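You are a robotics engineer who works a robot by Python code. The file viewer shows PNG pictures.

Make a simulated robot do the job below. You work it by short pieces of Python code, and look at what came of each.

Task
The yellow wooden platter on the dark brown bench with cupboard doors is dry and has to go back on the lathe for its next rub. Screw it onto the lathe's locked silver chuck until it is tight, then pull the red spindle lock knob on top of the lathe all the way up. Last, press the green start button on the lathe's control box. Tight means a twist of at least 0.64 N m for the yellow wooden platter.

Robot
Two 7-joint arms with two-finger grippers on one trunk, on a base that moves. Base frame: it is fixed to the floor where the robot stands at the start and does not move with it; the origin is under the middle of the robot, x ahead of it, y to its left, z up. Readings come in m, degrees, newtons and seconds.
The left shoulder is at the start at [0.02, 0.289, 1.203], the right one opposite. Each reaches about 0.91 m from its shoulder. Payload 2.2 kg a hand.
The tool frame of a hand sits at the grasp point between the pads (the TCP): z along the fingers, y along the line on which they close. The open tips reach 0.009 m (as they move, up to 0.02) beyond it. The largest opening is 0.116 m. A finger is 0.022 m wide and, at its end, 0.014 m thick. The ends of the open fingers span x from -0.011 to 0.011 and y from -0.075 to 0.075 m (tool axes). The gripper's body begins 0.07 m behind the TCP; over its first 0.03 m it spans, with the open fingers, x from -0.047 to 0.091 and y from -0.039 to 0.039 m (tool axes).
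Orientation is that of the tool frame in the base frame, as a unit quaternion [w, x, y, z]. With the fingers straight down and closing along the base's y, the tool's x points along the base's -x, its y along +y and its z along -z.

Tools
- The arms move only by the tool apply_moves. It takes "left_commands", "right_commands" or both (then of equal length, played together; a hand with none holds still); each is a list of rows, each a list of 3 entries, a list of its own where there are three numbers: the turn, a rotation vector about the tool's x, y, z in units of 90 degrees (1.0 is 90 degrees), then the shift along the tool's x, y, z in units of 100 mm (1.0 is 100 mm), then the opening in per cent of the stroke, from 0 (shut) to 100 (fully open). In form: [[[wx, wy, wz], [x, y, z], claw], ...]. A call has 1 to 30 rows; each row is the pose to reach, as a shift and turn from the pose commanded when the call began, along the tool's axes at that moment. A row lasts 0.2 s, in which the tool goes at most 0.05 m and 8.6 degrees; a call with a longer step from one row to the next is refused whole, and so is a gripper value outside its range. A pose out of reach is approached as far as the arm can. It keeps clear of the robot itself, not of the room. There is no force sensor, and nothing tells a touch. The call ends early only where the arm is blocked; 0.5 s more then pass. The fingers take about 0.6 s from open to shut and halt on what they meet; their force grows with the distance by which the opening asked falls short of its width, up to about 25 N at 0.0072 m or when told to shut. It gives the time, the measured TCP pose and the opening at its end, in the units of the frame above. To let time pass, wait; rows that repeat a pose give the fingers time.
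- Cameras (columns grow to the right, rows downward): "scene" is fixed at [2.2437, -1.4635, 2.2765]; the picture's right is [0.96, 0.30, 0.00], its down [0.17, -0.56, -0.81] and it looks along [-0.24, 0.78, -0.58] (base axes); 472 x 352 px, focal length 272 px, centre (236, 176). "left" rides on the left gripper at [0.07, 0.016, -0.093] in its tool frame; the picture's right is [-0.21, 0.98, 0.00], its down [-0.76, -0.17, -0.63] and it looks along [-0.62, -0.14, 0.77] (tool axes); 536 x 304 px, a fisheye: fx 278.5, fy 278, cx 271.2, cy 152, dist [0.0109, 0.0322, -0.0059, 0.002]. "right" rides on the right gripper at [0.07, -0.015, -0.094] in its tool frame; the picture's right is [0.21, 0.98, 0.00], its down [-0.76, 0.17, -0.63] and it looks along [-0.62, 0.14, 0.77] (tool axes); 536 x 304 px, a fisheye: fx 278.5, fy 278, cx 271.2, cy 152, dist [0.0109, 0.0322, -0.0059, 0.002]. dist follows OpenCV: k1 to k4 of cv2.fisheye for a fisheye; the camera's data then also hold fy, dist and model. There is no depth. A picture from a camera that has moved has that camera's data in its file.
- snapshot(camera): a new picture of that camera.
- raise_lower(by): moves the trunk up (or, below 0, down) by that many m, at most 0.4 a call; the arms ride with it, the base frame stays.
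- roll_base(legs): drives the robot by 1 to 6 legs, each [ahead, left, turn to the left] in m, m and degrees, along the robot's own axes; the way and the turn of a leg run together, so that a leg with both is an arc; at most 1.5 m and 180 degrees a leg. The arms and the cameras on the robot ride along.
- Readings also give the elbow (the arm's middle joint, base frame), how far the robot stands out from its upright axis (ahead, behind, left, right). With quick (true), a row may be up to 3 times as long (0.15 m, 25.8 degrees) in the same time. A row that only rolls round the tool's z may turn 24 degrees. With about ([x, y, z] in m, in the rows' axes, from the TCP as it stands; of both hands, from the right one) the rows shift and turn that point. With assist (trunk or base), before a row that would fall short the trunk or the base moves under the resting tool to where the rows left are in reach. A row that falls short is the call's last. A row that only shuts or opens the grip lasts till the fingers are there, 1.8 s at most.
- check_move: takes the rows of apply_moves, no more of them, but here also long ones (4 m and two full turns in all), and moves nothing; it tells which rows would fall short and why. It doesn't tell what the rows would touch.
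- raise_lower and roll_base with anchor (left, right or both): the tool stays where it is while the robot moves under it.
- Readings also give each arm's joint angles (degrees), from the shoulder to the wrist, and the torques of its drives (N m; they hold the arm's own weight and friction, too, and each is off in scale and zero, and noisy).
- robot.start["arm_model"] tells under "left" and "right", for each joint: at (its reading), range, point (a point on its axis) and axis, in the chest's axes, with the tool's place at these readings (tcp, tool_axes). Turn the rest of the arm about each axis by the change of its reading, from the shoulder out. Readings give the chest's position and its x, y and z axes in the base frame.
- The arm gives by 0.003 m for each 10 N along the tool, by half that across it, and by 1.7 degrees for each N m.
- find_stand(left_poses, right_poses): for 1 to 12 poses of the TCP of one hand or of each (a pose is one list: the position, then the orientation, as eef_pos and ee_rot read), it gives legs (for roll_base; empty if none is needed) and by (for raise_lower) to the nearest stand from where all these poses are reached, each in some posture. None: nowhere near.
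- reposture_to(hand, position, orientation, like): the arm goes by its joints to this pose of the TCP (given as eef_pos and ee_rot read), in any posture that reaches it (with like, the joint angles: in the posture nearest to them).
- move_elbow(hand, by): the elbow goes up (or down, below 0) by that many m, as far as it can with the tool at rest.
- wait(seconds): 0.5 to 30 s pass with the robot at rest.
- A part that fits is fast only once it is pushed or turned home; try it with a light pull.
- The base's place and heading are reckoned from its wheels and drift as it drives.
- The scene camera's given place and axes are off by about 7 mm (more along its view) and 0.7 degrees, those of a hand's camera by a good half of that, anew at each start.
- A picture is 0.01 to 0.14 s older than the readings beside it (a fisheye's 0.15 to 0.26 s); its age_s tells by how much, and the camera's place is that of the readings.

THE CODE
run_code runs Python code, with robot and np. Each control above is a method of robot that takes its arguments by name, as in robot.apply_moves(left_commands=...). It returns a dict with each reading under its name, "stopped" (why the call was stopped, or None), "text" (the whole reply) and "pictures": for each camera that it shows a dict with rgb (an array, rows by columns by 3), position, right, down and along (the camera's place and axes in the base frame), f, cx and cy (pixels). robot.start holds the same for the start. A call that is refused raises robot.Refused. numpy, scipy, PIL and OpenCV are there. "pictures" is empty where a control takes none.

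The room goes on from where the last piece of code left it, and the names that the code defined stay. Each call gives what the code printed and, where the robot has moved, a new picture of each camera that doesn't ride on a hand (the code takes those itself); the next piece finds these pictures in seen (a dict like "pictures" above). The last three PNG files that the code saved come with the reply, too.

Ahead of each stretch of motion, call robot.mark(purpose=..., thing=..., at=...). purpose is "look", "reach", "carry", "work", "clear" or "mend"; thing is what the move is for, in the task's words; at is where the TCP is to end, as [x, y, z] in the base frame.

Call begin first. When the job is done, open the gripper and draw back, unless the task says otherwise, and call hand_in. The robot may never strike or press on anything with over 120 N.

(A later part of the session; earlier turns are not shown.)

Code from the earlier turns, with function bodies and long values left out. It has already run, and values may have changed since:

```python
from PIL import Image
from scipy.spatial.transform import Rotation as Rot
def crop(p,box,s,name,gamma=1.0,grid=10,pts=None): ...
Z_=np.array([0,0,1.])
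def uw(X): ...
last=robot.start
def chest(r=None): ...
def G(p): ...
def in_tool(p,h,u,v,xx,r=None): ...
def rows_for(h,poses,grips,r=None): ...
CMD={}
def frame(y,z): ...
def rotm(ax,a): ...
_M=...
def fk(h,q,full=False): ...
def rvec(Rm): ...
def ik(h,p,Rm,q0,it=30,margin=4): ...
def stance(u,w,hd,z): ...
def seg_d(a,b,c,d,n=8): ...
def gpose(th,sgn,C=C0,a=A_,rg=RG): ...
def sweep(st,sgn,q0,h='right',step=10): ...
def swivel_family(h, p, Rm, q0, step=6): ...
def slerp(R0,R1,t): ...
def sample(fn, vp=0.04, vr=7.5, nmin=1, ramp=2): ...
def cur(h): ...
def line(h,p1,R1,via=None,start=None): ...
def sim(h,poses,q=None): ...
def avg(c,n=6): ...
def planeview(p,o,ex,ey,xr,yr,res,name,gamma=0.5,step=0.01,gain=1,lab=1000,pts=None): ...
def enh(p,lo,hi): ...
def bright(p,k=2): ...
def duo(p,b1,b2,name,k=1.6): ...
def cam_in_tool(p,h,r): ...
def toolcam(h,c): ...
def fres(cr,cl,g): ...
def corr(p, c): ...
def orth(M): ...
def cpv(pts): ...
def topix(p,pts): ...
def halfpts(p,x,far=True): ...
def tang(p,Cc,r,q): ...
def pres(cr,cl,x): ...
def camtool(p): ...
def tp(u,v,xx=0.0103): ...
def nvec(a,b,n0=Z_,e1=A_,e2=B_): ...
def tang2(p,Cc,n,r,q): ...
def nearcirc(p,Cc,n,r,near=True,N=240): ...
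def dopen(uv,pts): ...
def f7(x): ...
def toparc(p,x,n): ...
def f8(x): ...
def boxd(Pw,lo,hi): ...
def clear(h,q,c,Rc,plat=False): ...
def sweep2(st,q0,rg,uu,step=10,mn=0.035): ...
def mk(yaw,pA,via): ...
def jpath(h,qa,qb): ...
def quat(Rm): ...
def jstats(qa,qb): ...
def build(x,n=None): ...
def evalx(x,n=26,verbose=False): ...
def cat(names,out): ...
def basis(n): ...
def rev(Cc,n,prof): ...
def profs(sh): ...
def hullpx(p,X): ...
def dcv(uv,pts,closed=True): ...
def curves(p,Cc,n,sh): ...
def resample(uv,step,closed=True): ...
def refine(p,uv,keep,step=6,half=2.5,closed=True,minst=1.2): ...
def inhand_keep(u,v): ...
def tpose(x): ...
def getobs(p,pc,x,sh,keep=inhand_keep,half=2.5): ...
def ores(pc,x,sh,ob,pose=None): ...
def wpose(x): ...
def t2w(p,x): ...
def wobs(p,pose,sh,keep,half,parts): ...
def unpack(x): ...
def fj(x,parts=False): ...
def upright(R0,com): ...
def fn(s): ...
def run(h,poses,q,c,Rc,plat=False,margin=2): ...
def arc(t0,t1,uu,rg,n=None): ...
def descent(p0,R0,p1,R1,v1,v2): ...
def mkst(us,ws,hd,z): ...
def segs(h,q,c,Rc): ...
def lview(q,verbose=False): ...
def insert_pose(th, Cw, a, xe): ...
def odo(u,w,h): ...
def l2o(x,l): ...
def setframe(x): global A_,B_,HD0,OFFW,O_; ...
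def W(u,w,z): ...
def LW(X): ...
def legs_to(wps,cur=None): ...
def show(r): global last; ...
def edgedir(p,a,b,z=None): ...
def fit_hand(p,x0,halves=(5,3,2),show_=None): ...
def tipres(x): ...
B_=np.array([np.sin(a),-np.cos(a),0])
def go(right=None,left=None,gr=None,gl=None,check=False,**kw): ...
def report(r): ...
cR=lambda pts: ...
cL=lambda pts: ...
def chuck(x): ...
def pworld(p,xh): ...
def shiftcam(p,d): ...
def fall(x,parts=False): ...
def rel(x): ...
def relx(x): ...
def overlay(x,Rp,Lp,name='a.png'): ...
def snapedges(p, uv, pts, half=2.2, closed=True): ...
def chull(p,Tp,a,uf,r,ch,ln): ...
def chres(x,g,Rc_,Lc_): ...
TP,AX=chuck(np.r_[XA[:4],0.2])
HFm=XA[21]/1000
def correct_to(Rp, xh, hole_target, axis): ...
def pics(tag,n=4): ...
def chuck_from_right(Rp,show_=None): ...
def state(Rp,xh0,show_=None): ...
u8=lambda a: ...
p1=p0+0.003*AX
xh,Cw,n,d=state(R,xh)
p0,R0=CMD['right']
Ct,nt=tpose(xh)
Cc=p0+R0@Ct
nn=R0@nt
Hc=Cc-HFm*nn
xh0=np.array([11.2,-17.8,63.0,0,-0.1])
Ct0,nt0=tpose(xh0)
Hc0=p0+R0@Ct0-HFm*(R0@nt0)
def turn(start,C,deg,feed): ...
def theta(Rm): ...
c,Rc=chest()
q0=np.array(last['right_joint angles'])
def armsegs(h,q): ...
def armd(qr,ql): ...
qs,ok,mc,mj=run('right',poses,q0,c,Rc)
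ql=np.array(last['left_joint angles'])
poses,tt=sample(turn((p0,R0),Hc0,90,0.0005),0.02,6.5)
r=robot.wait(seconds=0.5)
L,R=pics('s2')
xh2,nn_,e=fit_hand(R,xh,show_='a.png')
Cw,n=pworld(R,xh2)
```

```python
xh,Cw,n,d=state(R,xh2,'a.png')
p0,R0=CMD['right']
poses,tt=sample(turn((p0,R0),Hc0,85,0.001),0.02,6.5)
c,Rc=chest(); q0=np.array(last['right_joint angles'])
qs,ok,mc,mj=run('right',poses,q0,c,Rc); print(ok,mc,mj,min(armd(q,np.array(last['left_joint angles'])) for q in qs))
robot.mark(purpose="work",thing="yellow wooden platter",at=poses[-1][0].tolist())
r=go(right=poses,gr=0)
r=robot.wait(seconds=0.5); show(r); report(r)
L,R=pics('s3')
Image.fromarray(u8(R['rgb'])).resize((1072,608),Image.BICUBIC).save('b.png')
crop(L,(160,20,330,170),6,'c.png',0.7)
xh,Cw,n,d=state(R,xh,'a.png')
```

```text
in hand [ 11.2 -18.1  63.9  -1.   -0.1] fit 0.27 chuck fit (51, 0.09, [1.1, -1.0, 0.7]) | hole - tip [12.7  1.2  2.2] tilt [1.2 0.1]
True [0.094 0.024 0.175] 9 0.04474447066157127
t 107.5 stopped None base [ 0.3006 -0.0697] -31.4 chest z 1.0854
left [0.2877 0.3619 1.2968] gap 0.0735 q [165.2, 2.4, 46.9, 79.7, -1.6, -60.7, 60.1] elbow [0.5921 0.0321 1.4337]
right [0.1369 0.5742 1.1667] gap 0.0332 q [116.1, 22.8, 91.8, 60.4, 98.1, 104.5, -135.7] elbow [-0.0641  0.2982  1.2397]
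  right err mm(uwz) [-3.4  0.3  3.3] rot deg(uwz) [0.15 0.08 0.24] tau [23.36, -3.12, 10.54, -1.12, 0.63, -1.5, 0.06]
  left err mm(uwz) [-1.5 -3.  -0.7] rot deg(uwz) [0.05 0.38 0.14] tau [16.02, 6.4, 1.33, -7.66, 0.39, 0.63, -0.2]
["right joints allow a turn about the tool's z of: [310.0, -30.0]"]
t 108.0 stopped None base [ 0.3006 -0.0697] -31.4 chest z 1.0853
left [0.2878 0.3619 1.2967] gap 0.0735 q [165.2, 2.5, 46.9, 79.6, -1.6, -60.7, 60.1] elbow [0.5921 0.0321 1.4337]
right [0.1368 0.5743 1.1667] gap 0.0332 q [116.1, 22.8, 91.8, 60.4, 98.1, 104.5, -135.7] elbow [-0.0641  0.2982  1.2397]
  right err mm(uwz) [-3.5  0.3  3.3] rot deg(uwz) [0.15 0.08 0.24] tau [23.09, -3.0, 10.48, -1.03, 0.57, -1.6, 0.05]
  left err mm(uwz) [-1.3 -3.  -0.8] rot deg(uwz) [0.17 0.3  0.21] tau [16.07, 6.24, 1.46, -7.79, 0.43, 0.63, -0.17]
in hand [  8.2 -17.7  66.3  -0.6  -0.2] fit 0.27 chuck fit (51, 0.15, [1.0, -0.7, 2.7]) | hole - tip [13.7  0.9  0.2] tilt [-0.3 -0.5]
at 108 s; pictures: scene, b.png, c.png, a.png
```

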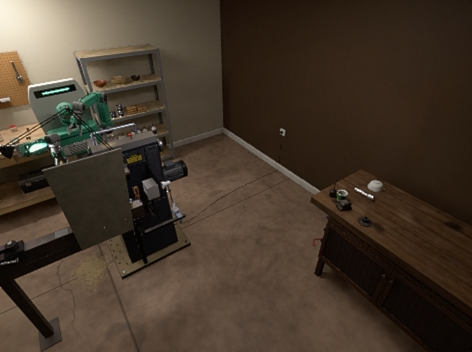

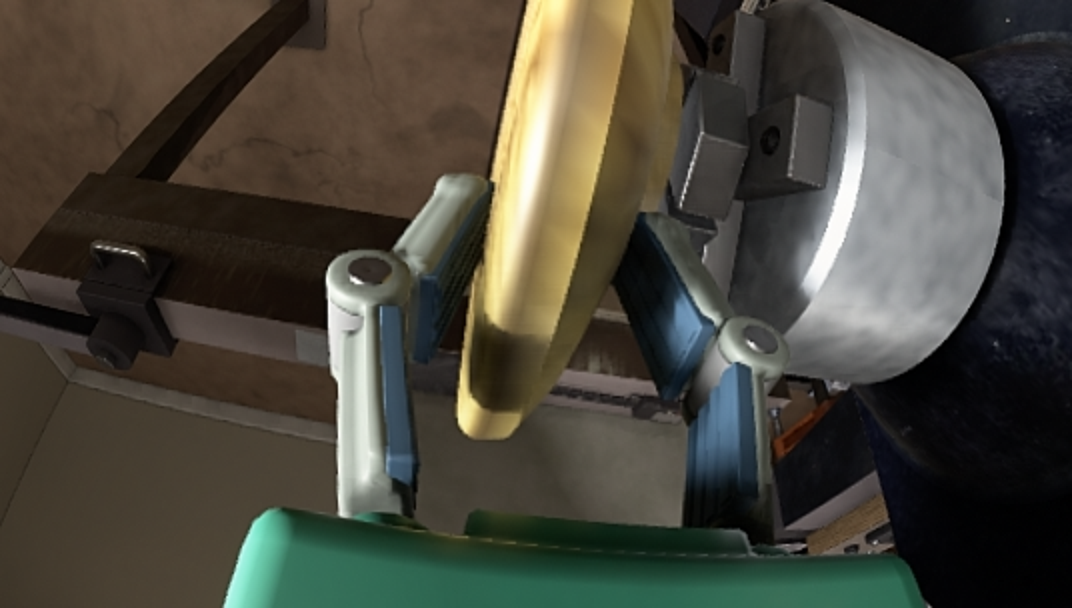

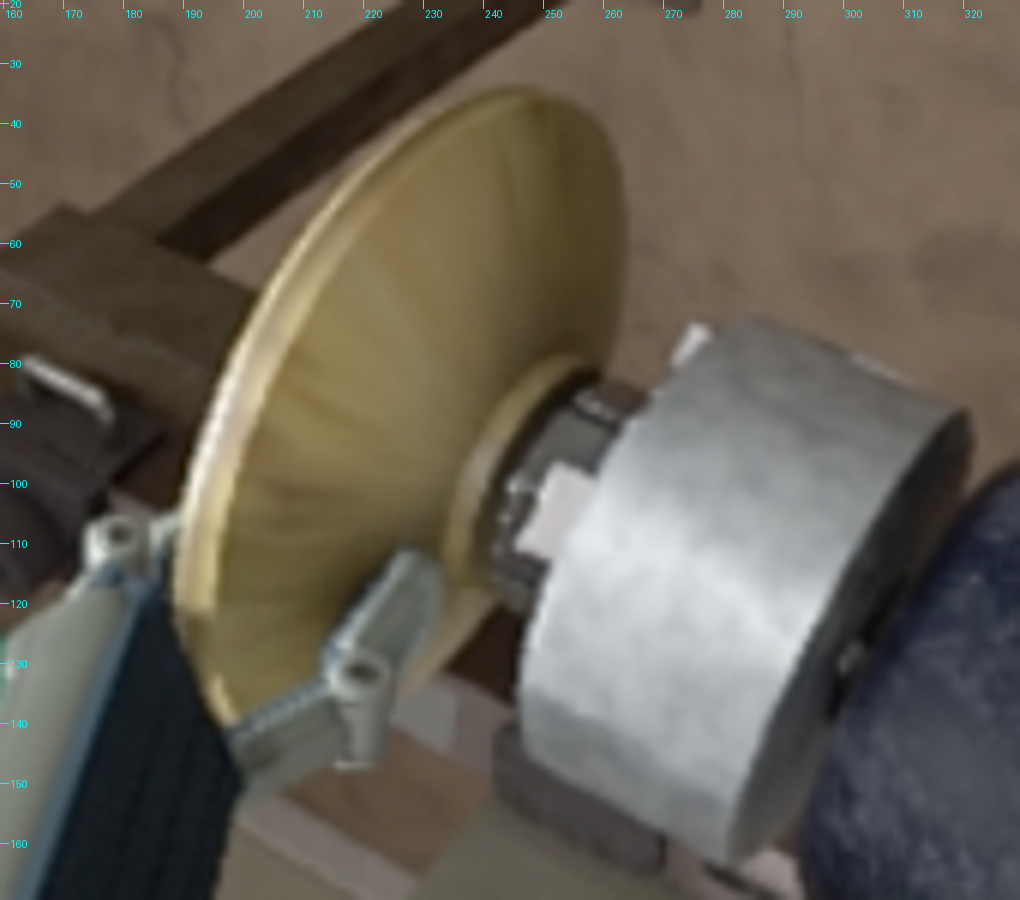

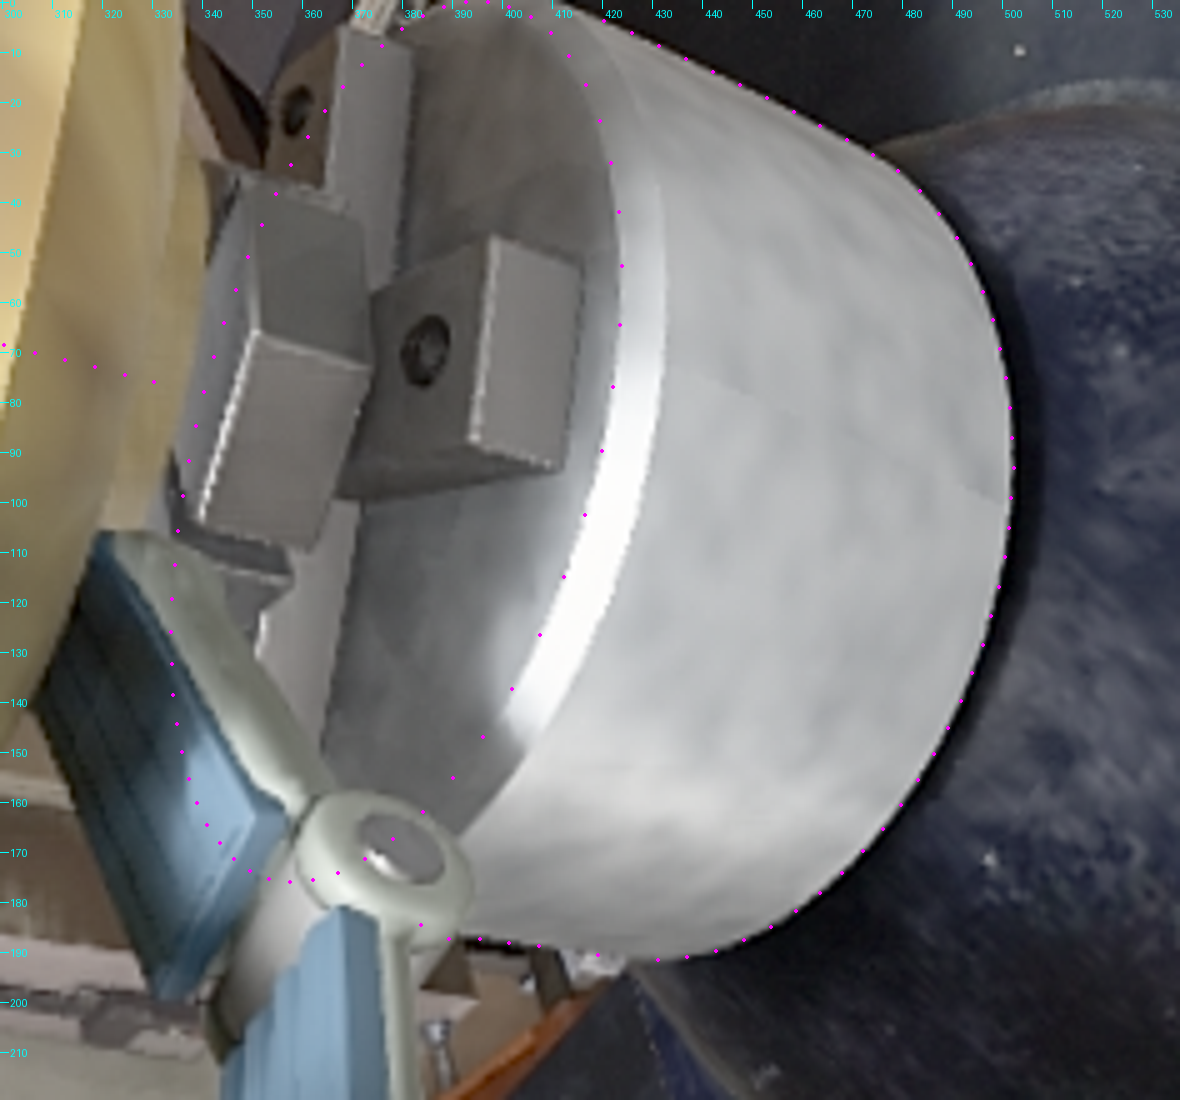

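```python
p0,R0=CMD['right']; p1=p0-0.0045*AX
robot.mark(purpose="work",thing="yellow wooden platter",at=p1.tolist())
r=go(right=[(p0+(p1-p0)*s,R0) for s in (0.33,0.67,1.0)],gr=0)
r=robot.wait(seconds=0.5); show(r); report(r)
L,R=pics('s4')
crop(L,(160,20,330,170),6,'c.png',0.7)
xh,Cw,n,d=state(R,xh)
Image.fromarray(u8(R['rgb'])).resize((1072,608),Image.BICUBIC).save('b.png')
```

```text
t 108.8 stopped None base [ 0.3007 -0.0697] -31.4 chest z 1.0856
left [0.2907 0.3622 1.2977] gap 0.0735 q [165.2, 2.4, 46.9, 79.6, -1.6, -60.8, 60.2] elbow [0.5922 0.0304 1.435 ]
right [0.1366 0.5742 1.1668] gap 0.0332 q [116.1, 23.3, 91.9, 60.8, 98.3, 104.3, -135.7] elbow [-0.0674  0.2975  1.2403]
  right err mm(uwz) [0.9 0.3 3.4] rot deg(uwz) [0.22 0.3  0.26] tau [24.78, 1.05, 9.66, -2.17, -0.54, -0.44, -0.03]
  left err mm(uwz) [ 1.6 -2.7  0.2] rot deg(uwz) [-0.    0.29  0.14] tau [16.12, 5.48, 1.77, -7.97, 0.41, 0.5, -0.08]
["right joints allow a turn about the tool's z of: [310.0, -30.0]"]
t 109.3 stopped None base [ 0.3006 -0.0697] -31.4 chest z 1.0855
left [0.2906 0.3622 1.2977] gap 0.0735 q [165.2, 2.2, 47.0, 79.4, -1.6, -60.8, 60.3] elbow [0.5912 0.033  1.4333]
right [0.1366 0.5742 1.1668] gap 0.0326 q [116.1, 23.6, 91.9, 61.0, 98.4, 104.2, -135.7] elbow [-0.0684  0.2964  1.2399]
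  right err mm(uwz) [0.9 0.3 3.4] rot deg(uwz) [0.16 0.44 0.27] tau [24.32, 0.92, 9.56, -2.79, -0.9, -0.4, -0.09]
  left err mm(uwz) [ 1.4 -2.7  0.2] rot deg(uwz) [-0.    0.29  0.14] tau [15.63, 5.29, 1.62, -8.29, 0.38, 0.56, -0.1]
in hand [  9.2 -18.   65.8  -0.9  -0.2] fit 0.28 chuck fit (52, 0.13, [1.0, -0.6, 2.5]) | hole - tip [13.7 -0.1  0.3] tilt [-0.4 -0.5]
at 109 s; pictures: scene, c.png, b.png
```

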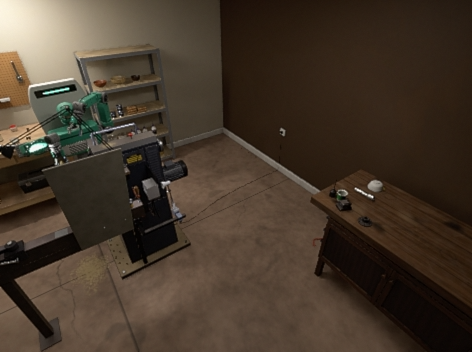

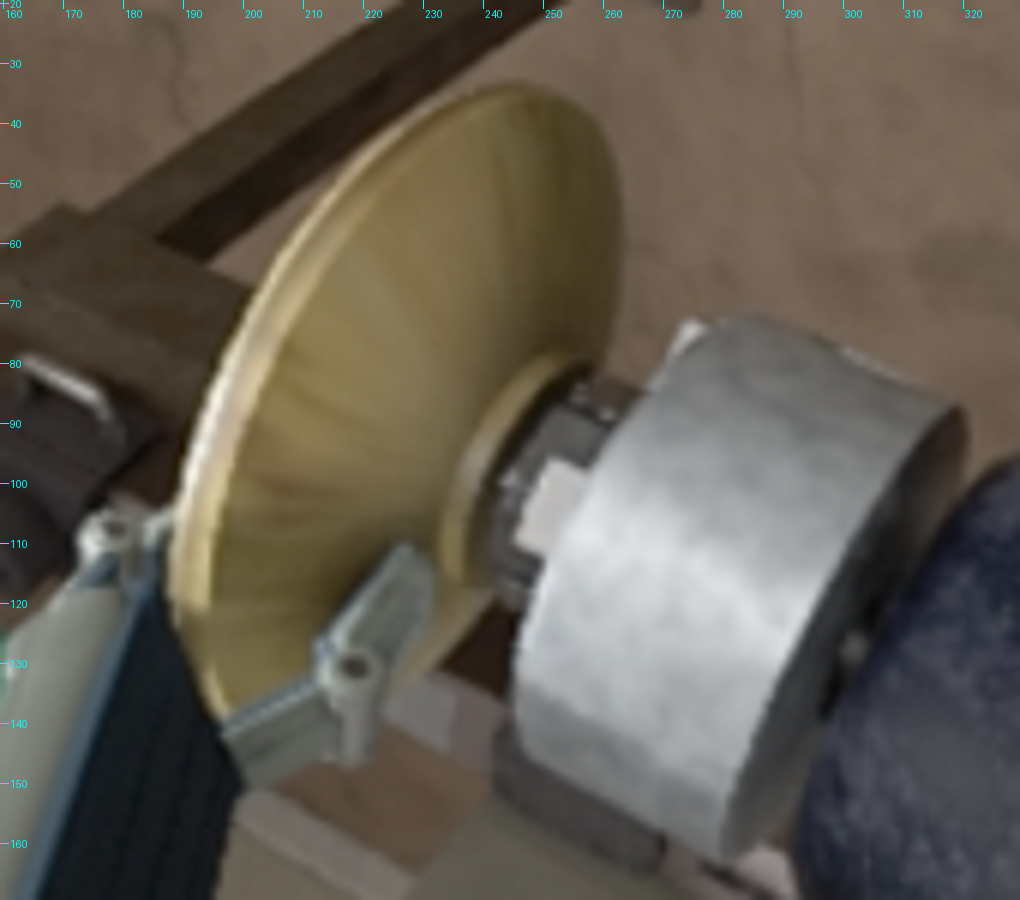

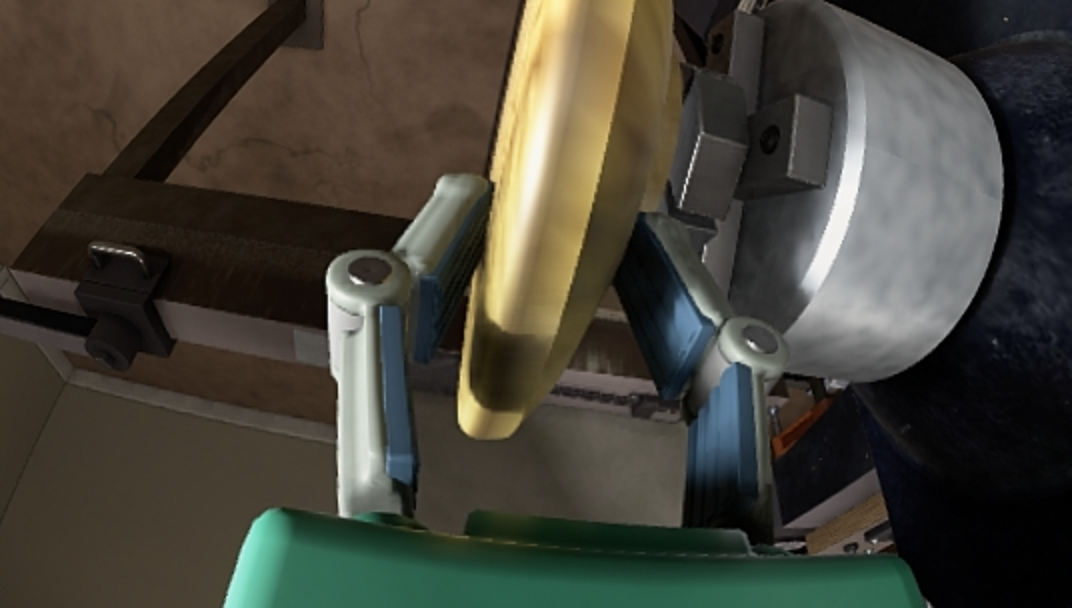

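```python
p0,R0=CMD['right']; p1=p0-0.003*AX
robot.mark(purpose="work",thing="yellow wooden platter",at=p1.tolist())
r=go(right=[(p0+(p1-p0)*s,R0) for s in (0.5,1.0)],gr=0)
r=robot.wait(seconds=0.5); show(r); report(r)
L,R=pics('s5')
crop(L,(160,20,330,170),6,'c.png',0.7)
xh,Cw,n,d=state(R,xh)
```

```text
t 110.0 stopped None base [ 0.3007 -0.0697] -31.4 chest z 1.0851
left [0.2917 0.3616 1.2979] gap 0.0735 q [165.2, 2.1, 47.0, 79.3, -1.5, -60.8, 60.3] elbow [0.5921 0.0314 1.4328]
right [0.1365 0.5742 1.1669] gap 0.0326 q [116.0, 24.0, 92.0, 61.3, 98.5, 104.1, -135.7] elbow [-0.073   0.2988  1.2389]
  right err mm(uwz) [3.7 0.3 3.5] rot deg(uwz) [0.09 0.59 0.29] tau [24.83, 3.05, 8.76, -3.62, -1.73, 0.37, -0.12]
  left err mm(uwz) [ 2.5 -3.2  0.4] rot deg(uwz) [0.09 0.23 0.1 ] tau [16.03, 5.74, 1.63, -7.56, 0.41, 0.6, -0.13]
["right joints allow a turn about the tool's z of: [310.0, -30.0]"]
t 110.5 stopped None base [ 0.3006 -0.0697] -31.4 chest z 1.0851
left [0.2918 0.3615 1.2978] gap 0.0735 q [165.2, 2.1, 47.0, 79.3, -1.5, -60.8, 60.3] elbow [0.5921 0.0314 1.4328]
right [0.1365 0.5742 1.1669] gap 0.0326 q [116.0, 24.0, 92.0, 61.4, 98.5, 104.0, -135.7] elbow [-0.073   0.2988  1.2389]
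  right err mm(uwz) [3.7 0.3 3.5] rot deg(uwz) [0.09 0.59 0.29] tau [25.43, 2.23, 8.74, -3.81, -1.68, 0.45, -0.08]
  left err mm(uwz) [ 2.7 -3.4  0.3] rot deg(uwz) [0.09 0.23 0.1 ] tau [16.8, 6.01, 1.53, -7.7, 0.35, 0.65, -0.17]
in hand [  7.7 -17.8  66.7  -1.1  -0.1] fit 0.23 chuck fit (50, 0.19, [0.9, -0.8, 2.4]) | hole - tip [14.   1.6 -0.3] tilt [-0.2 -0.4]
at 111 s; pictures: scene, c.png
```

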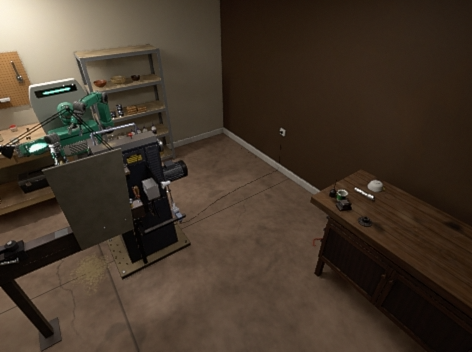

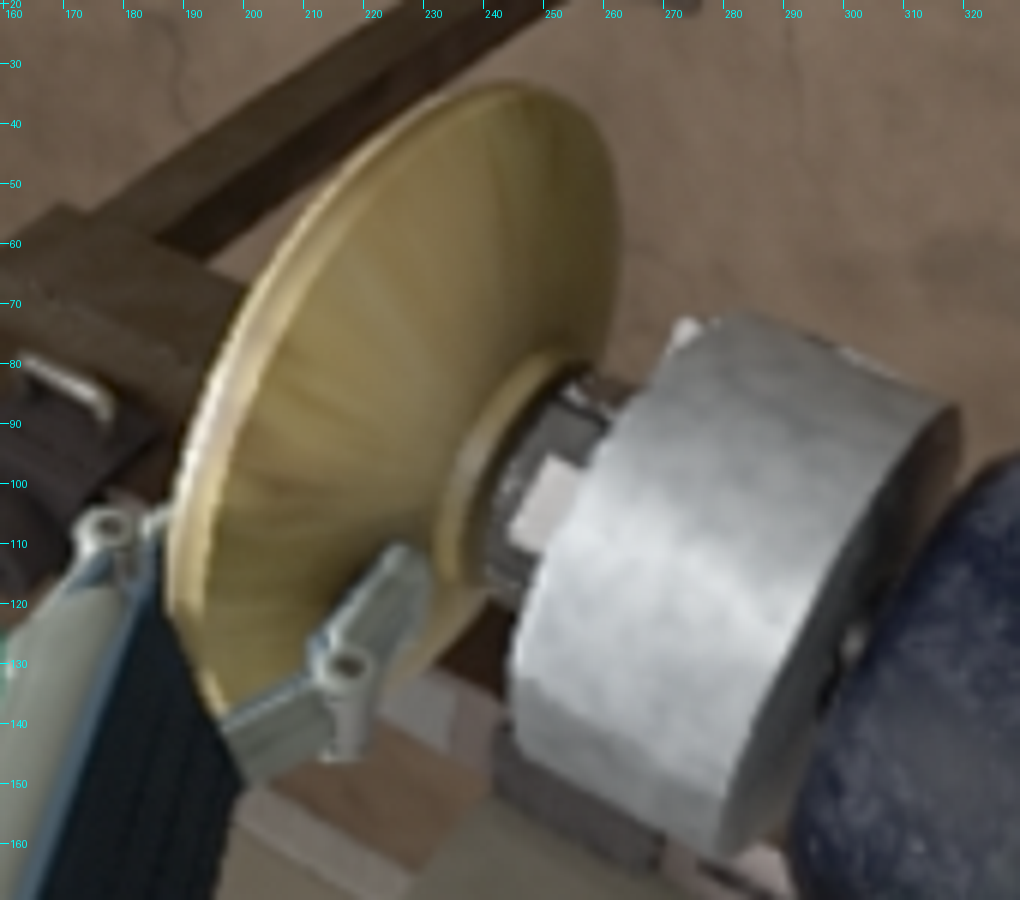

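```python
p0,R0=CMD['right']; Ct,nt=tpose(xh); Hc=p0+R0@Ct-HFm*(R0@nt); print('cmd hole',(uw(Hc-TP)*1000).round(1),'theta',theta(R0))
CC=TP+B_*(-0.002)+Z_*(-0.004)
def gp(th,depth,rg=0.085,off=0.0142):
    # commanded radial grip pose; depth: hole past the screw tip
    return gpose(th,1,CC+AX*(depth-HFm+off+0.0005),AX,rg)
c,Rc=chest(); q0=np.array(last['right_joint angles']); ql=np.array(last['left_joint angles'])
print(LW(gp(80,0.014)[0]),LW(p0),np.degrees(rvec(gp(79.6,0.014)[1]@R0.T)))
for rg in (0.08,0.085):
    ths=np.arange(80,-116,-7.5); q=q0
    for th in ths:
        qs,ok,mc,mj=run('right',[gp(th,0.014,rg)],q,c,Rc); q=qs[-1]
        print(rg,th,ok,q.round(),mc,round(armd(q,ql),3))
    q=q0
    for th in np.arange(80,116,7.5):
        qs,ok,mc,mj=run('right',[gp(th,0.014,rg)],q,c,Rc); q=qs[-1]
        print(rg,th,ok,q.round(),mc,round(armd(q,ql),3))
print(_M['right'][5])
```

```text
cmd hole [10.6  1.5 -6.8] theta 79.58906838909316
[0.1334 0.5603 1.1821] [0.1328 0.5739 1.1634] [-0.17043394  0.15537707 -0.01713603]
0.08 80.0 True [ 117.   24.   92.   62.   99.  106. -135.] [0.083 0.053 0.276] 0.123
0.08 72.5 True [ 118.   29.   92.   74.   96.  100. -129.] [0.089 0.05  0.287] 0.102
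0.08 65.0 True [ 118.   33.   92.   85.   91.   96. -123.] [0.1   0.045 0.295] 0.077
0.08 57.5 True [ 119.   37.   91.   94.   85.   92. -118.] [0.114 0.04  0.294] 0.058
0.08 50.0 True [ 119.   40.   90.  103.   79.   88. -112.] [0.131 0.038 0.283] 0.05
0.08 42.5 True [ 119.   42.   88.  110.   71.   86. -106.] [0.149 0.039 0.266] 0.053
0.08 35.0 True [ 118.   44.   87.  117.   62.   84. -100.] [0.165 0.042 0.243] 0.068
0.08 27.5 True [117.  46.  84. 123.  51.  84. -95.] [0.181 0.047 0.218] 0.091
0.08 20.0 True [116.  46.  82. 128.  40.  85. -89.] [0.195 0.053 0.195] 0.118
0.08 12.5 True [113.  47.  79. 132.  28.  87. -84.] [0.206 0.058 0.175] 0.148
0.08 5.0 True [110.  46.  75. 134.  15.  90. -80.] [0.216 0.06  0.164] 0.176
0.08 -2.5 True [107.  46.  71. 134.   2.  92. -77.] [0.223 0.06  0.161] 0.2
0.08 -10.0 True [104.  45.  67. 133. -10.  95. -74.] [0.228 0.059 0.167] 0.221
0.08 -17.5 True [101.  43.  63. 130. -22.  98. -72.] [0.232 0.055 0.181] 0.239
0.08 -25.0 True [ 99.  42.  60. 126. -32. 100. -69.] [0.235 0.05  0.202] 0.257
0.08 -32.5 True [ 96.  40.  58. 121. -41. 103. -66.] [0.239 0.046 0.225] 0.274
0.08 -40.0 True [ 94.  37.  56. 115. -49. 106. -64.] [0.243 0.044 0.248] 0.29
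0.08 -47.5 True [ 91.  35.  55. 108. -56. 109. -61.] [0.248 0.045 0.268] 0.299
0.08 -55.0 True [ 89.  32.  54. 100. -61. 112. -58.] [0.254 0.048 0.282] 0.308
0.08 -62.5 True [ 86.  30.  56.  91. -67. 113. -55.] [0.27  0.053 0.288] 0.317
0.08 -70.0 True [ 81.  28.  61.  81. -75. 113. -53.] [0.292 0.058 0.286] 0.326
0.08 -77.5 True [ 76.  26.  68.  70. -82. 113. -49.] [0.316 0.063 0.28 ] 0.334
0.08 -85.0 True [ 71.  22.  77.  57. -91. 113. -43.] [0.344 0.065 0.271] 0.341
0.08 -92.5 True [  65.   15.   92.   40. -104.  113.  -34.] [0.378 0.066 0.255] 0.347
0.08 -100.0 False [  60.    1.  145.   19. -151.  113.  -17.] [0.378 0.062 0.225] 0.346
0.08 -107.5 False [  60.    3.  145.   23. -153.  113.  -18.] [0.364 0.054 0.23 ] 0.331
0.08 -115.0 False [  60.    5.  145.   28. -155.  113.  -20.] [0.348 0.046 0.234] 0.316
0.08 80.0 True [ 117.   24.   92.   62.   99.  106. -135.] [0.083 0.053 0.276] 0.123
0.08 87.5 True [ 116.   18.   91.   47.  101.  112. -142.] [0.069 0.055 0.262] 0.132
0.08 95.0 True [ 121.    4.   55.   21.  132.  113. -159.] [0.063 0.055 0.231] 0.106
0.08 102.5 False [ 123.    0.   25.   21.  162.  113. -165.] [0.074 0.048 0.226] 0.103
0.08 110.0 False [ 124.    2.   26.   25.  162.  113. -163.] [0.087 0.041 0.23 ] 0.112
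0.085 80.0 True [ 117.   24.   92.   61.   99.  106. -135.] [0.082 0.057 0.276] 0.121
0.085 72.5 True [ 118.   29.   92.   74.   96.  101. -129.] [0.089 0.054 0.286] 0.102
0.085 65.0 True [ 119.   33.   92.   84.   91.   96. -123.] [0.1   0.048 0.295] 0.077
0.085 57.5 True [ 119.   37.   91.   94.   86.   92. -118.] [0.115 0.044 0.294] 0.058
0.085 50.0 True [ 119.   40.   90.  103.   79.   89. -112.] [0.132 0.041 0.283] 0.049
0.085 42.5 True [ 119.   42.   89.  111.   71.   86. -106.] [0.15  0.042 0.265] 0.053
0.085 35.0 True [ 119.   44.   87.  118.   62.   85. -100.] [0.166 0.045 0.241] 0.068
0.085 27.5 True [118.  46.  85. 124.  52.  85. -94.] [0.182 0.051 0.215] 0.091
0.085 20.0 True [116.  47.  82. 129.  40.  86. -89.] [0.196 0.057 0.191] 0.119
0.085 12.5 True [114.  47.  79. 132.  28.  88. -84.] [0.207 0.061 0.171] 0.149
0.085 5.0 True [111.  47.  75. 135.  15.  90. -80.] [0.216 0.064 0.159] 0.176
0.085 -2.5 True [108.  46.  71. 135.   2.  93. -77.] [0.223 0.064 0.156] 0.2
0.085 -10.0 True [104.  45.  67. 134. -10.  96. -74.] [0.227 0.063 0.162] 0.221
0.085 -17.5 True [101.  43.  63. 131. -22.  99. -72.] [0.231 0.059 0.177] 0.239
0.085 -25.0 True [ 99.  41.  60. 127. -33. 101. -69.] [0.234 0.053 0.199] 0.258
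0.085 -32.5 True [ 96.  39.  57. 122. -42. 104. -66.] [0.238 0.05  0.223] 0.275
0.085 -40.0 True [ 94.  37.  55. 115. -49. 107. -64.] [0.242 0.048 0.246] 0.29
0.085 -47.5 True [ 91.  34.  54. 108. -56. 110. -61.] [0.248 0.049 0.267] 0.3
0.085 -55.0 True [ 89.  32.  53. 100. -61. 113. -58.] [0.254 0.051 0.281] 0.31
0.085 -62.5 True [ 85.  30.  57.  91. -68. 113. -56.] [0.274 0.056 0.288] 0.319
0.085 -70.0 True [ 80.  28.  62.  81. -75. 113. -53.] [0.297 0.062 0.286] 0.328
0.085 -77.5 True [ 75.  25.  68.  70. -83. 113. -49.] [0.321 0.067 0.28 ] 0.336
0.085 -85.0 True [ 70.  21.  77.  56. -92. 113. -43.] [0.349 0.069 0.27 ] 0.344
0.085 -92.5 True [  65.   14.   93.   39. -105.  113.  -33.] [0.383 0.07  0.253] 0.351
0.085 -100.0 False [  60.    1.  145.   19. -151.  113.  -17.] [0.382 0.066 0.225] 0.349
0.085 -107.5 False [  59.    3.  145.   24. -153.  113.  -18.] [0.367 0.057 0.23 ] 0.334
0.085 -115.0 False [  59.    5.  145.   27. -155.  113.  -20.] [0.351 0.048 0.234] 0.318
0.085 80.0 True [ 117.   24.   92.   61.   99.  106. -135.] [0.082 0.057 0.276] 0.121
0.085 87.5 True [ 117.   17.   91.   46.  101.  112. -143.] [0.065 0.059 0.261] 0.131
0.085 95.0 False [ 122.    1.   37.   17.  149.  113. -164.] [0.059 0.058 0.224] 0.097
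0.085 102.5 False [ 124.    0.   25.   21.  162.  113. -165.] [0.07  0.051 0.226] 0.103
0.085 110.0 False [ 124.    2.   26.   25.  162.  113. -163.] [0.083 0.043 0.23 ] 0.112
[[ -66.  170.]
 [ -23.  147.]
 [-147.  147.]
 [   2.  144.]
 [-164.  164.]
 [-115.  115.]
 [-172.  172.]]
at 111 s; pictures: none, as the robot has not moved
```

```python
CC=TP+B_*(-0.0015)+Z_*(-0.005)
def ss(x): x=np.clip(x,0,1); return x*x*(3-2*x)
def arc_back(th0,th1,depth,rg=0.085):
    pa,Ra=CMD['right']; pg,Rg=gp(th0,depth,rg); dl=Rg.T@(pa-pg); dR=rvec(Rg.T@Ra)
    def fn(s):
        p,Rm=gp(th0+(th1-th0)*s,depth,rg); k=1-ss(s/0.2)
        return p+Rm@dl*k,Rm@Rot.from_rotvec(dR*k).as_matrix()
    return fn
poses,tt=sample(arc_back(theta(CMD['right'][1]),-82,0.014),0.03,8.3,ramp=1)
poses=[CMD['right']]+poses
print(len(poses),go(right=poses,gr=44,check=True))
robot.mark(purpose="reach",thing="yellow wooden platter",at=poses[-1][0].tolist())
r=go(right=poses,gr=44)
r=robot.wait(seconds=0.5); show(r)
L,R=pics('s6')
crop(L,(160,20,330,170),6,'c.png',0.7)
Image.fromarray(u8(R['rgb'])).resize((1072,608),Image.BICUBIC).save('b.png')
```

```text
22 every row is in reach
t 116.5 stopped None base [ 0.3006 -0.0697] -31.4 chest z 1.0846
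left [0.2893 0.3617 1.2974] gap 0.0735 q [165.2, 2.0, 46.8, 79.2, -1.4, -60.9, 60.2] elbow [0.5894 0.0315 1.4334]
right [0.1347 0.565  1.0149] gap 0.0501 q [67.1, 24.3, 84.1, 62.8, -96.5, 107.6, -46.0] elbow [-0.0702  0.3041  0.949 ]
  right err mm(uwz) [1.3 1.3 1.7] rot deg(uwz) [-0.05  0.01 -0.16] tau [21.3, 1.06, 7.8, 0.49, 0.03, 0.23, 0.02]
  left err mm(uwz) [ 0.2 -3.2 -0.1] rot deg(uwz) [0.02 0.27 0.25] tau [15.95, 5.81, 1.41, -7.81, 0.34, 0.62, -0.17]
["right joints allow a turn about the tool's z of: [210.0, -130.0]"]
t 117.0 stopped None base [ 0.3006 -0.0697] -31.4 chest z 1.0846
left [0.2893 0.3617 1.2974] gap 0.0735 q [165.2, 2.0, 46.8, 79.2, -1.4, -60.9, 60.2] elbow [0.5894 0.0315 1.4334]
right [0.1348 0.5651 1.0151] gap 0.0501 q [67.2, 24.3, 84.1, 62.7, -96.5, 107.6, -46.0] elbow [-0.0754  0.3029  0.9485]
at 117 s; pictures: scene, c.png, b.png
```

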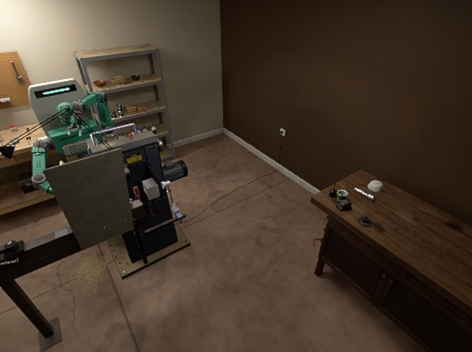

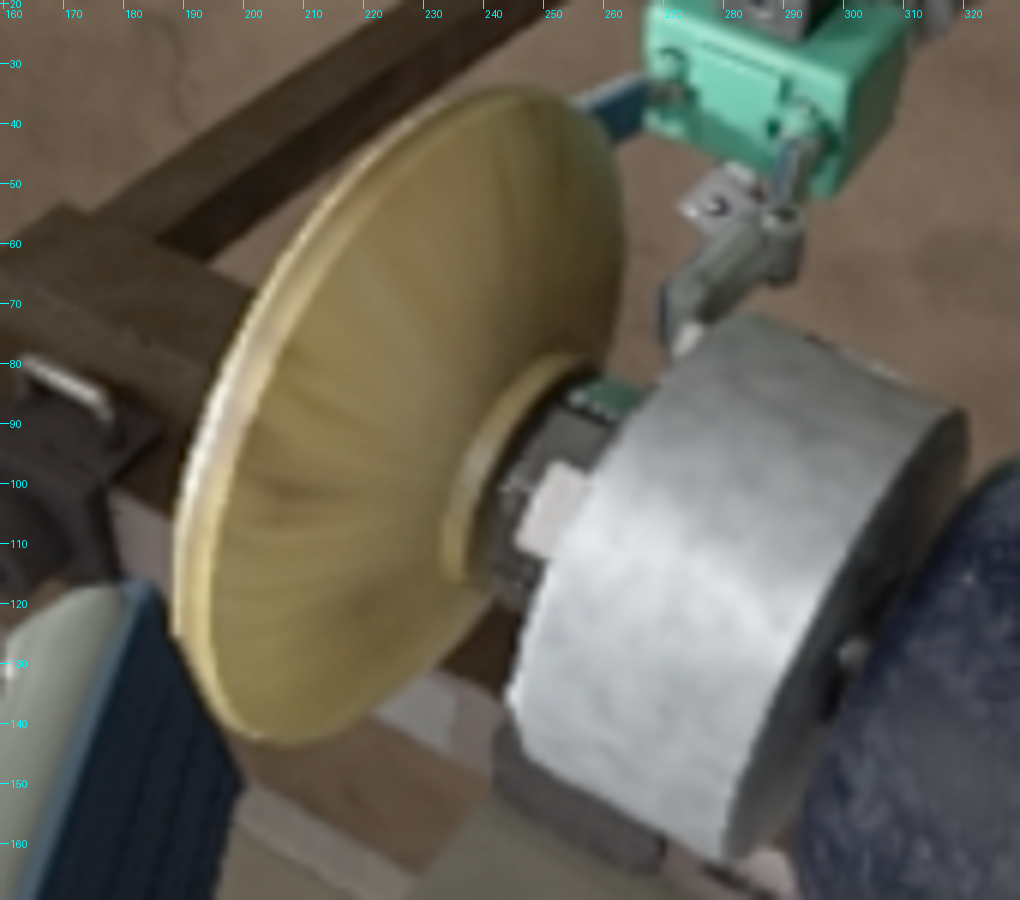

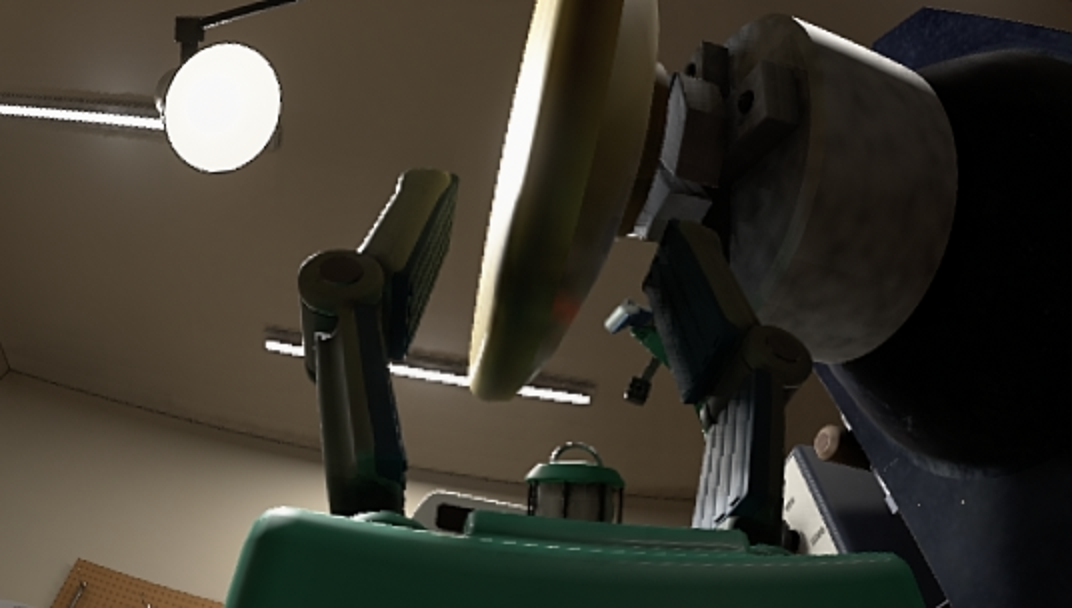

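```python
def stroke(th0,th1,d0,pitch=0.004,rg=0.085):
    pa,Ra=CMD['right']; pg,Rg=gp(th0,d0,rg); dl=pa-pg
    def fn(s):
        p,Rm=gp(th0+(th1-th0)*s,d0+pitch*(th1-th0)*s/360,rg); return p+dl*(1-ss(s/0.2)),Rm
    return fn
poses,tt=sample(stroke(-82,80,0.0132),0.03,8.0,ramp=1)
poses=[CMD['right']]+poses
print(len(poses),go(right=poses,gr=0,check=True))
robot.mark(purpose="work",thing="yellow wooden platter",at=poses[-1][0].tolist())
r=go(right=poses,gr=0)
r=robot.wait(seconds=0.5); show(r); report(r)
L,R=pics('s7')
crop(L,(160,20,330,170),6,'c.png',0.7)
Image.fromarray(u8(R['rgb'])).resize((1072,608),Image.BICUBIC).save('b.png')
xh,Cw,n,d=state(R,np.array([0,-14.5,86,-0.5,0]),'a.png')
```

```text
23 every row is in reach
t 122.5 stopped None base [ 0.3006 -0.0697] -31.4 chest z 1.0853
left [0.2892 0.3615 1.2979] gap 0.0735 q [165.1, 2.0, 46.9, 78.9, -1.5, -61.1, 60.2] elbow [0.5902 0.0312 1.4348]
right [0.1338 0.5601 1.186 ] gap 0.0248 q [116.2, 23.7, 96.0, 61.3, 96.9, 108.3, -135.0] elbow [-0.0701  0.2964  1.2411]
  right err mm(uwz) [-0.5 -0.7  4.9] rot deg(uwz) [0.07 0.56 0.17] tau [20.78, 0.86, 7.1, -1.84, -0.81, 0.04, -0.14]
  left err mm(uwz) [ 0.1 -3.4  0.4] rot deg(uwz) [0.02 0.27 0.25] tau [16.43, 5.39, 1.62, -7.49, 0.42, 0.71, -0.15]
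["right joints allow a turn about the tool's z of: [310.0, -30.0]"]
t 123.0 stopped None base [ 0.3006 -0.0697] -31.4 chest z 1.0852
left [0.2893 0.3616 1.2977] gap 0.0735 q [165.1, 2.0, 46.9, 79.0, -1.5, -61.1, 60.2] elbow [0.5902 0.0312 1.4348]
right [0.1338 0.5601 1.186 ] gap 0.0248 q [116.2, 23.8, 96.0, 61.3, 96.9, 108.3, -134.9] elbow [-0.0701  0.2964  1.2411]
  right err mm(uwz) [-0.5 -0.7  4.9] rot deg(uwz) [0.07 0.56 0.17] tau [20.77, 0.96, 6.97, -1.96, -0.87, -0.23, -0.1]
  left err mm(uwz) [ 0.1 -3.3  0.2] rot deg(uwz) [0.02 0.27 0.25] tau [16.11, 6.01, 1.53, -7.84, 0.4, 0.57, -0.11]
in hand [ -3.7 -13.5  89.   -0.6   0. ] fit 0.21 chuck fit (52, 0.2, [1.0, -0.9, 3.1]) | hole - tip [15.3  1.9 -0.4] tilt [-0.1 -0.4]
at 123 s; pictures: scene, c.png, b.png, a.png
```

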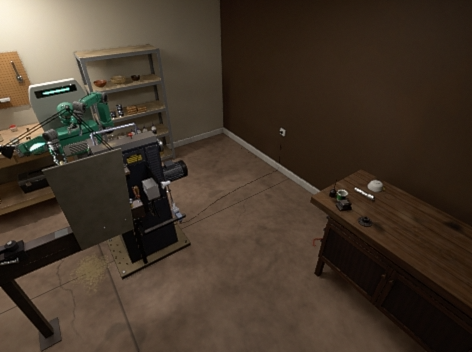

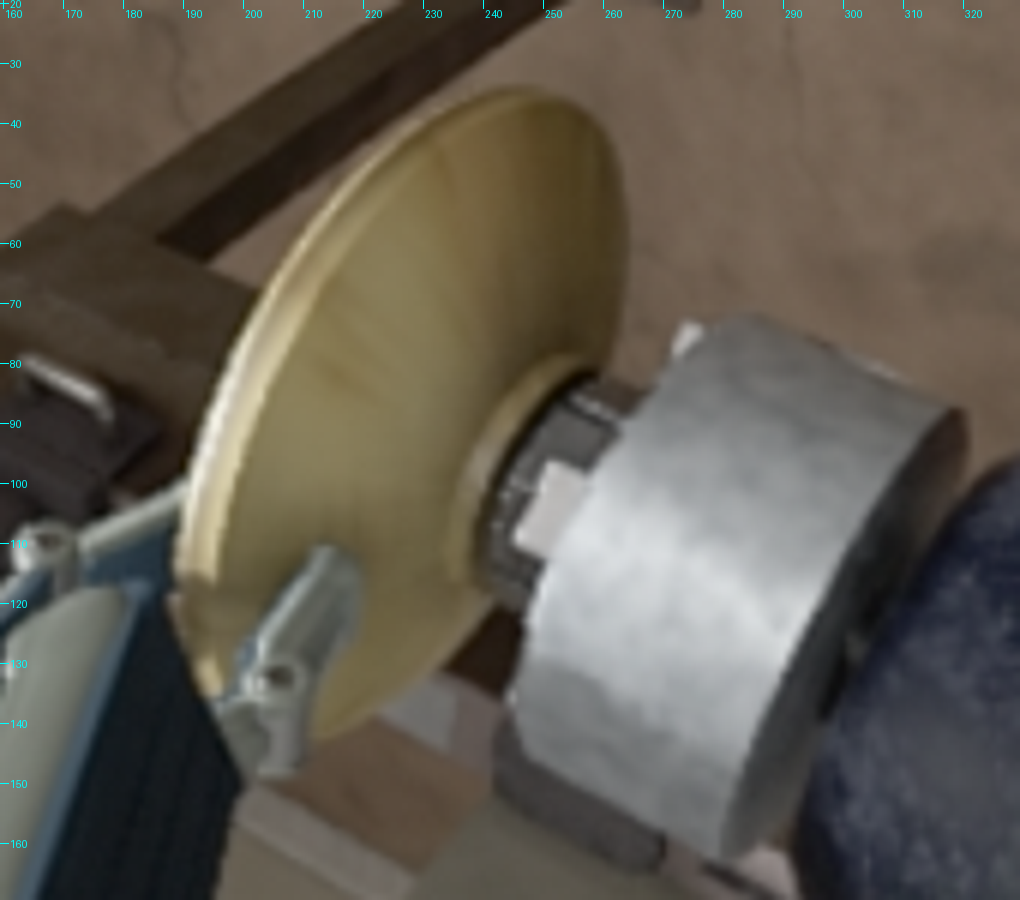

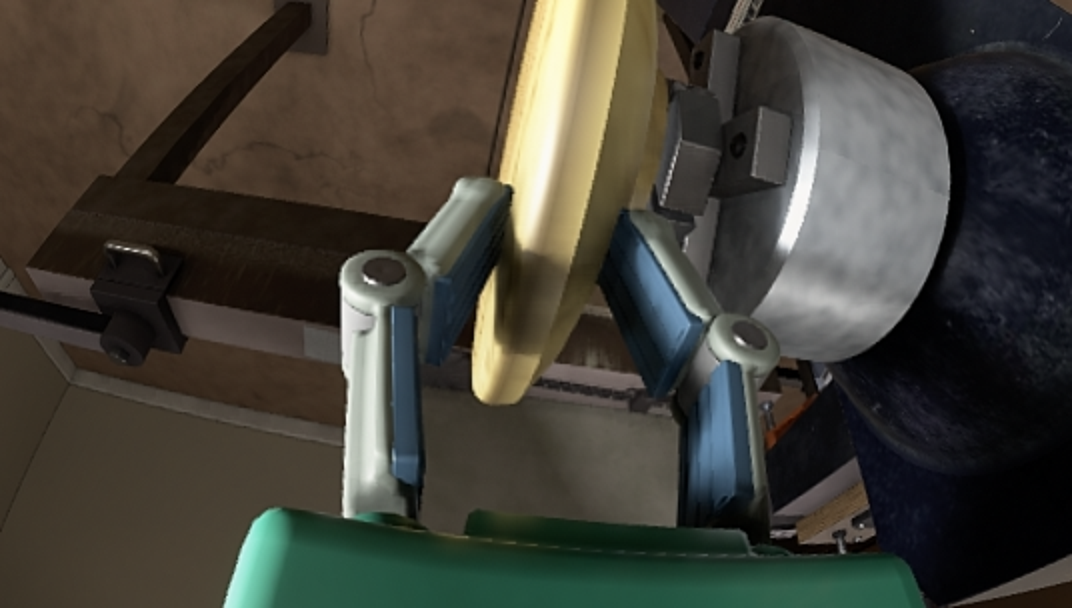

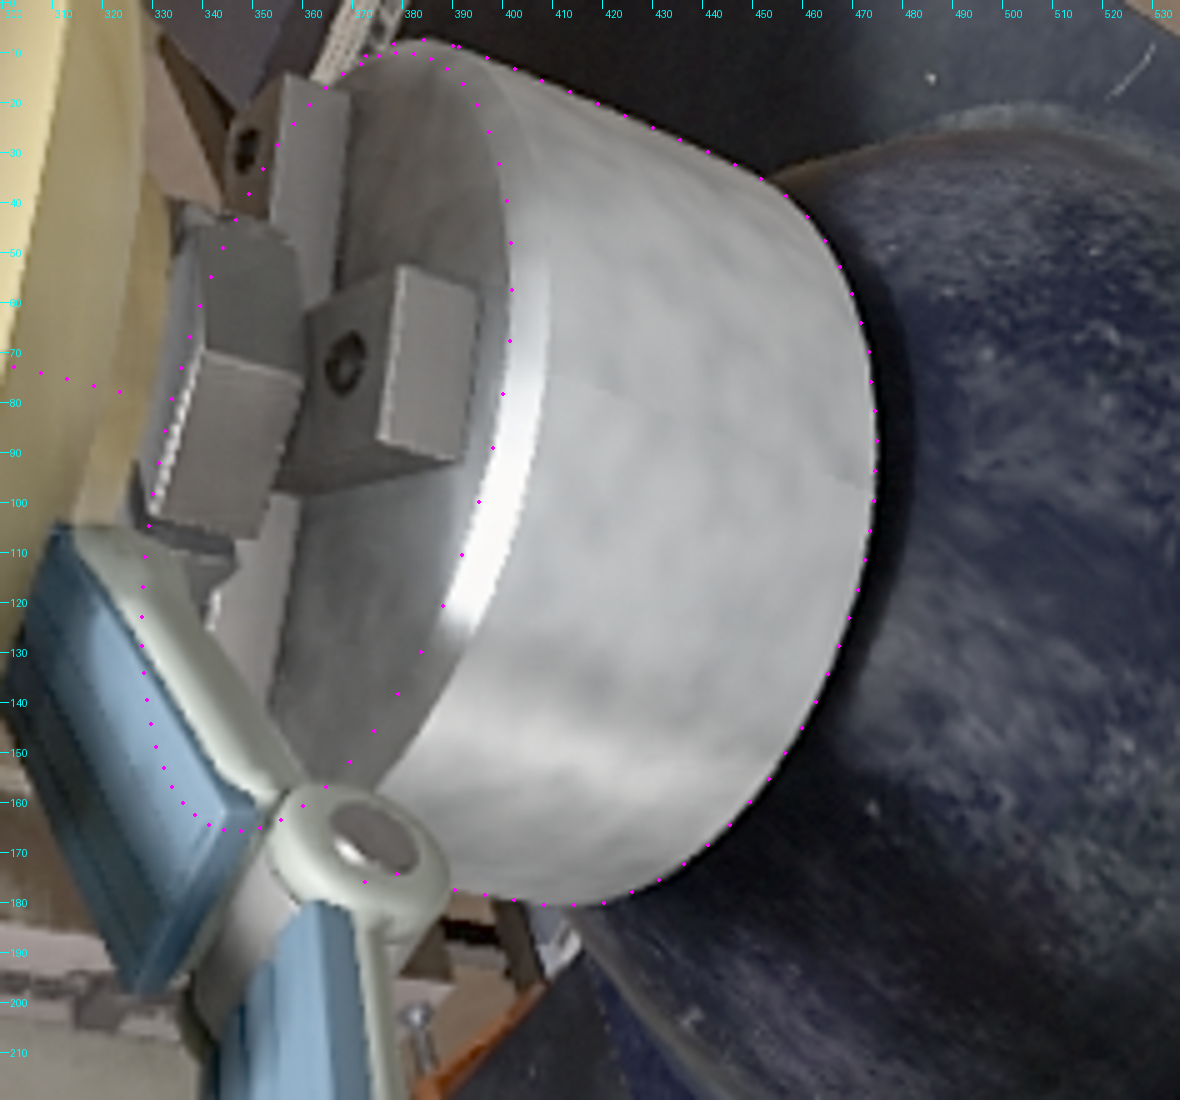

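```python
def cycle(depth,th0=-84,th1=82,op=38):
    poses,tt=sample(arc_back(theta(CMD['right'][1]),th0,depth-0.0008),0.03,8.4,ramp=1)
    poses=[CMD['right']]+poses
    txt=go(right=poses,gr=op,check=True); assert 'every row' in txt,txt
    robot.mark(purpose="reach",thing="yellow wooden platter",at=poses[-1][0].tolist())
    r=go(right=poses,gr=op); assert r['stopped'] is None
    poses,tt=sample(stroke(th0,th1,depth-0.0008,0.0035),0.03,8.0,ramp=1)
    poses=[CMD['right']]+poses
    txt=go(right=poses,gr=0,check=True); assert 'every row' in txt,txt
    robot.mark(purpose="work",thing="yellow wooden platter",at=poses[-1][0].tolist())
    return go(right=poses,gr=0)
r=cycle(0.0153)
r=robot.wait(seconds=0.5); show(r); report(r)
L,R=pics('s8')
crop(L,(160,20,330,170),6,'c.png',0.7)
Image.fromarray(u8(R['rgb'])).resize((1072,608),Image.BICUBIC).save('b.png')
xh,Cw,n,d=state(R,xh)
```

```text
t 128.3 stopped None base [ 0.3006 -0.0697] -31.4 chest z 1.0846
left [0.2892 0.3621 1.2975] gap 0.0735 q [165.2, 2.0, 46.8, 79.1, -1.4, -61.1, 60.2] elbow [0.5891 0.0291 1.4326]
right [0.1317 0.5701 1.0153] gap 0.043 q [65.9, 22.9, 87.4, 58.7, -99.7, 107.5, -43.1] elbow [-0.0668  0.3034  0.9447]
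  right err mm(uwz) [-2.2  3.4  2.5] rot deg(uwz) [-0.42 -0.08  0.29] tau [22.35, 1.62, 7.03, 0.72, 0.14, 0.23, -0.06]
  left err mm(uwz) [ 0.  -2.8 -0. ] rot deg(uwz) [0.02 0.27 0.25] tau [16.15, 5.54, 1.69, -7.97, 0.42, 0.53, -0.07]
["right joints allow a turn about the tool's z of: [210.0, -130.0]"]
t 133.8 stopped None base [ 0.3006 -0.0697] -31.4 chest z 1.0849
left [0.2896 0.3615 1.2976] gap 0.0735 q [165.0, 2.0, 46.9, 79.0, -1.5, -61.0, 60.3] elbow [0.5925 0.0308 1.431 ]
right [0.1353 0.565  1.186 ] gap 0.0252 q [115.4, 21.8, 97.1, 57.1, 96.3, 110.0, -137.0] elbow [-0.0577  0.3019  1.2389]
  right err mm(uwz) [-0.1  1.3  4.4] rot deg(uwz) [-0.01  0.47  0.29] tau [19.43, 1.44, 6.06, -1.53, -1.03, -0.08, -0.03]
  left err mm(uwz) [ 0.5 -3.3  0.1] rot deg(uwz) [0.02 0.27 0.25] tau [16.38, 6.08, 1.78, -7.43, 0.43, 0.61, -0.14]
["right joints allow a turn about the tool's z of: [310.0, -30.0]"]
t 134.3 stopped None base [ 0.3006 -0.0697] -31.4 chest z 1.0849
left [0.2894 0.3613 1.2978] gap 0.0735 q [165.1, 2.0, 46.9, 79.0, -1.5, -61.0, 60.3] elbow [0.5925 0.0308 1.431 ]
right [0.1353 0.565  1.186 ] gap 0.0252 q [115.4, 21.8, 97.1, 57.2, 96.3, 109.9, -136.9] elbow [-0.0585  0.3008  1.2375]
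  right err mm(uwz) [-0.1  1.3  4.4] rot deg(uwz) [-0.11  0.51  0.3 ] tau [19.27, 1.48, 5.78, -1.63, -0.84, -0.06, -0.05]
  left err mm(uwz) [ 0.3 -3.6  0.3] rot deg(uwz) [0.02 0.27 0.25] tau [16.1, 6.49, 1.32, -7.44, 0.36, 0.57, -0.12]
in hand [ -0.1 -14.1  87.2  -0.7  -0.1] fit 0.19 chuck fit (51, 0.16, [1.0, -1.0, 3.2]) | hole - tip [16.3  0.2  0.4] tilt [-0.3 -0.5]
at 134 s; pictures: scene, c.png, b.png
```

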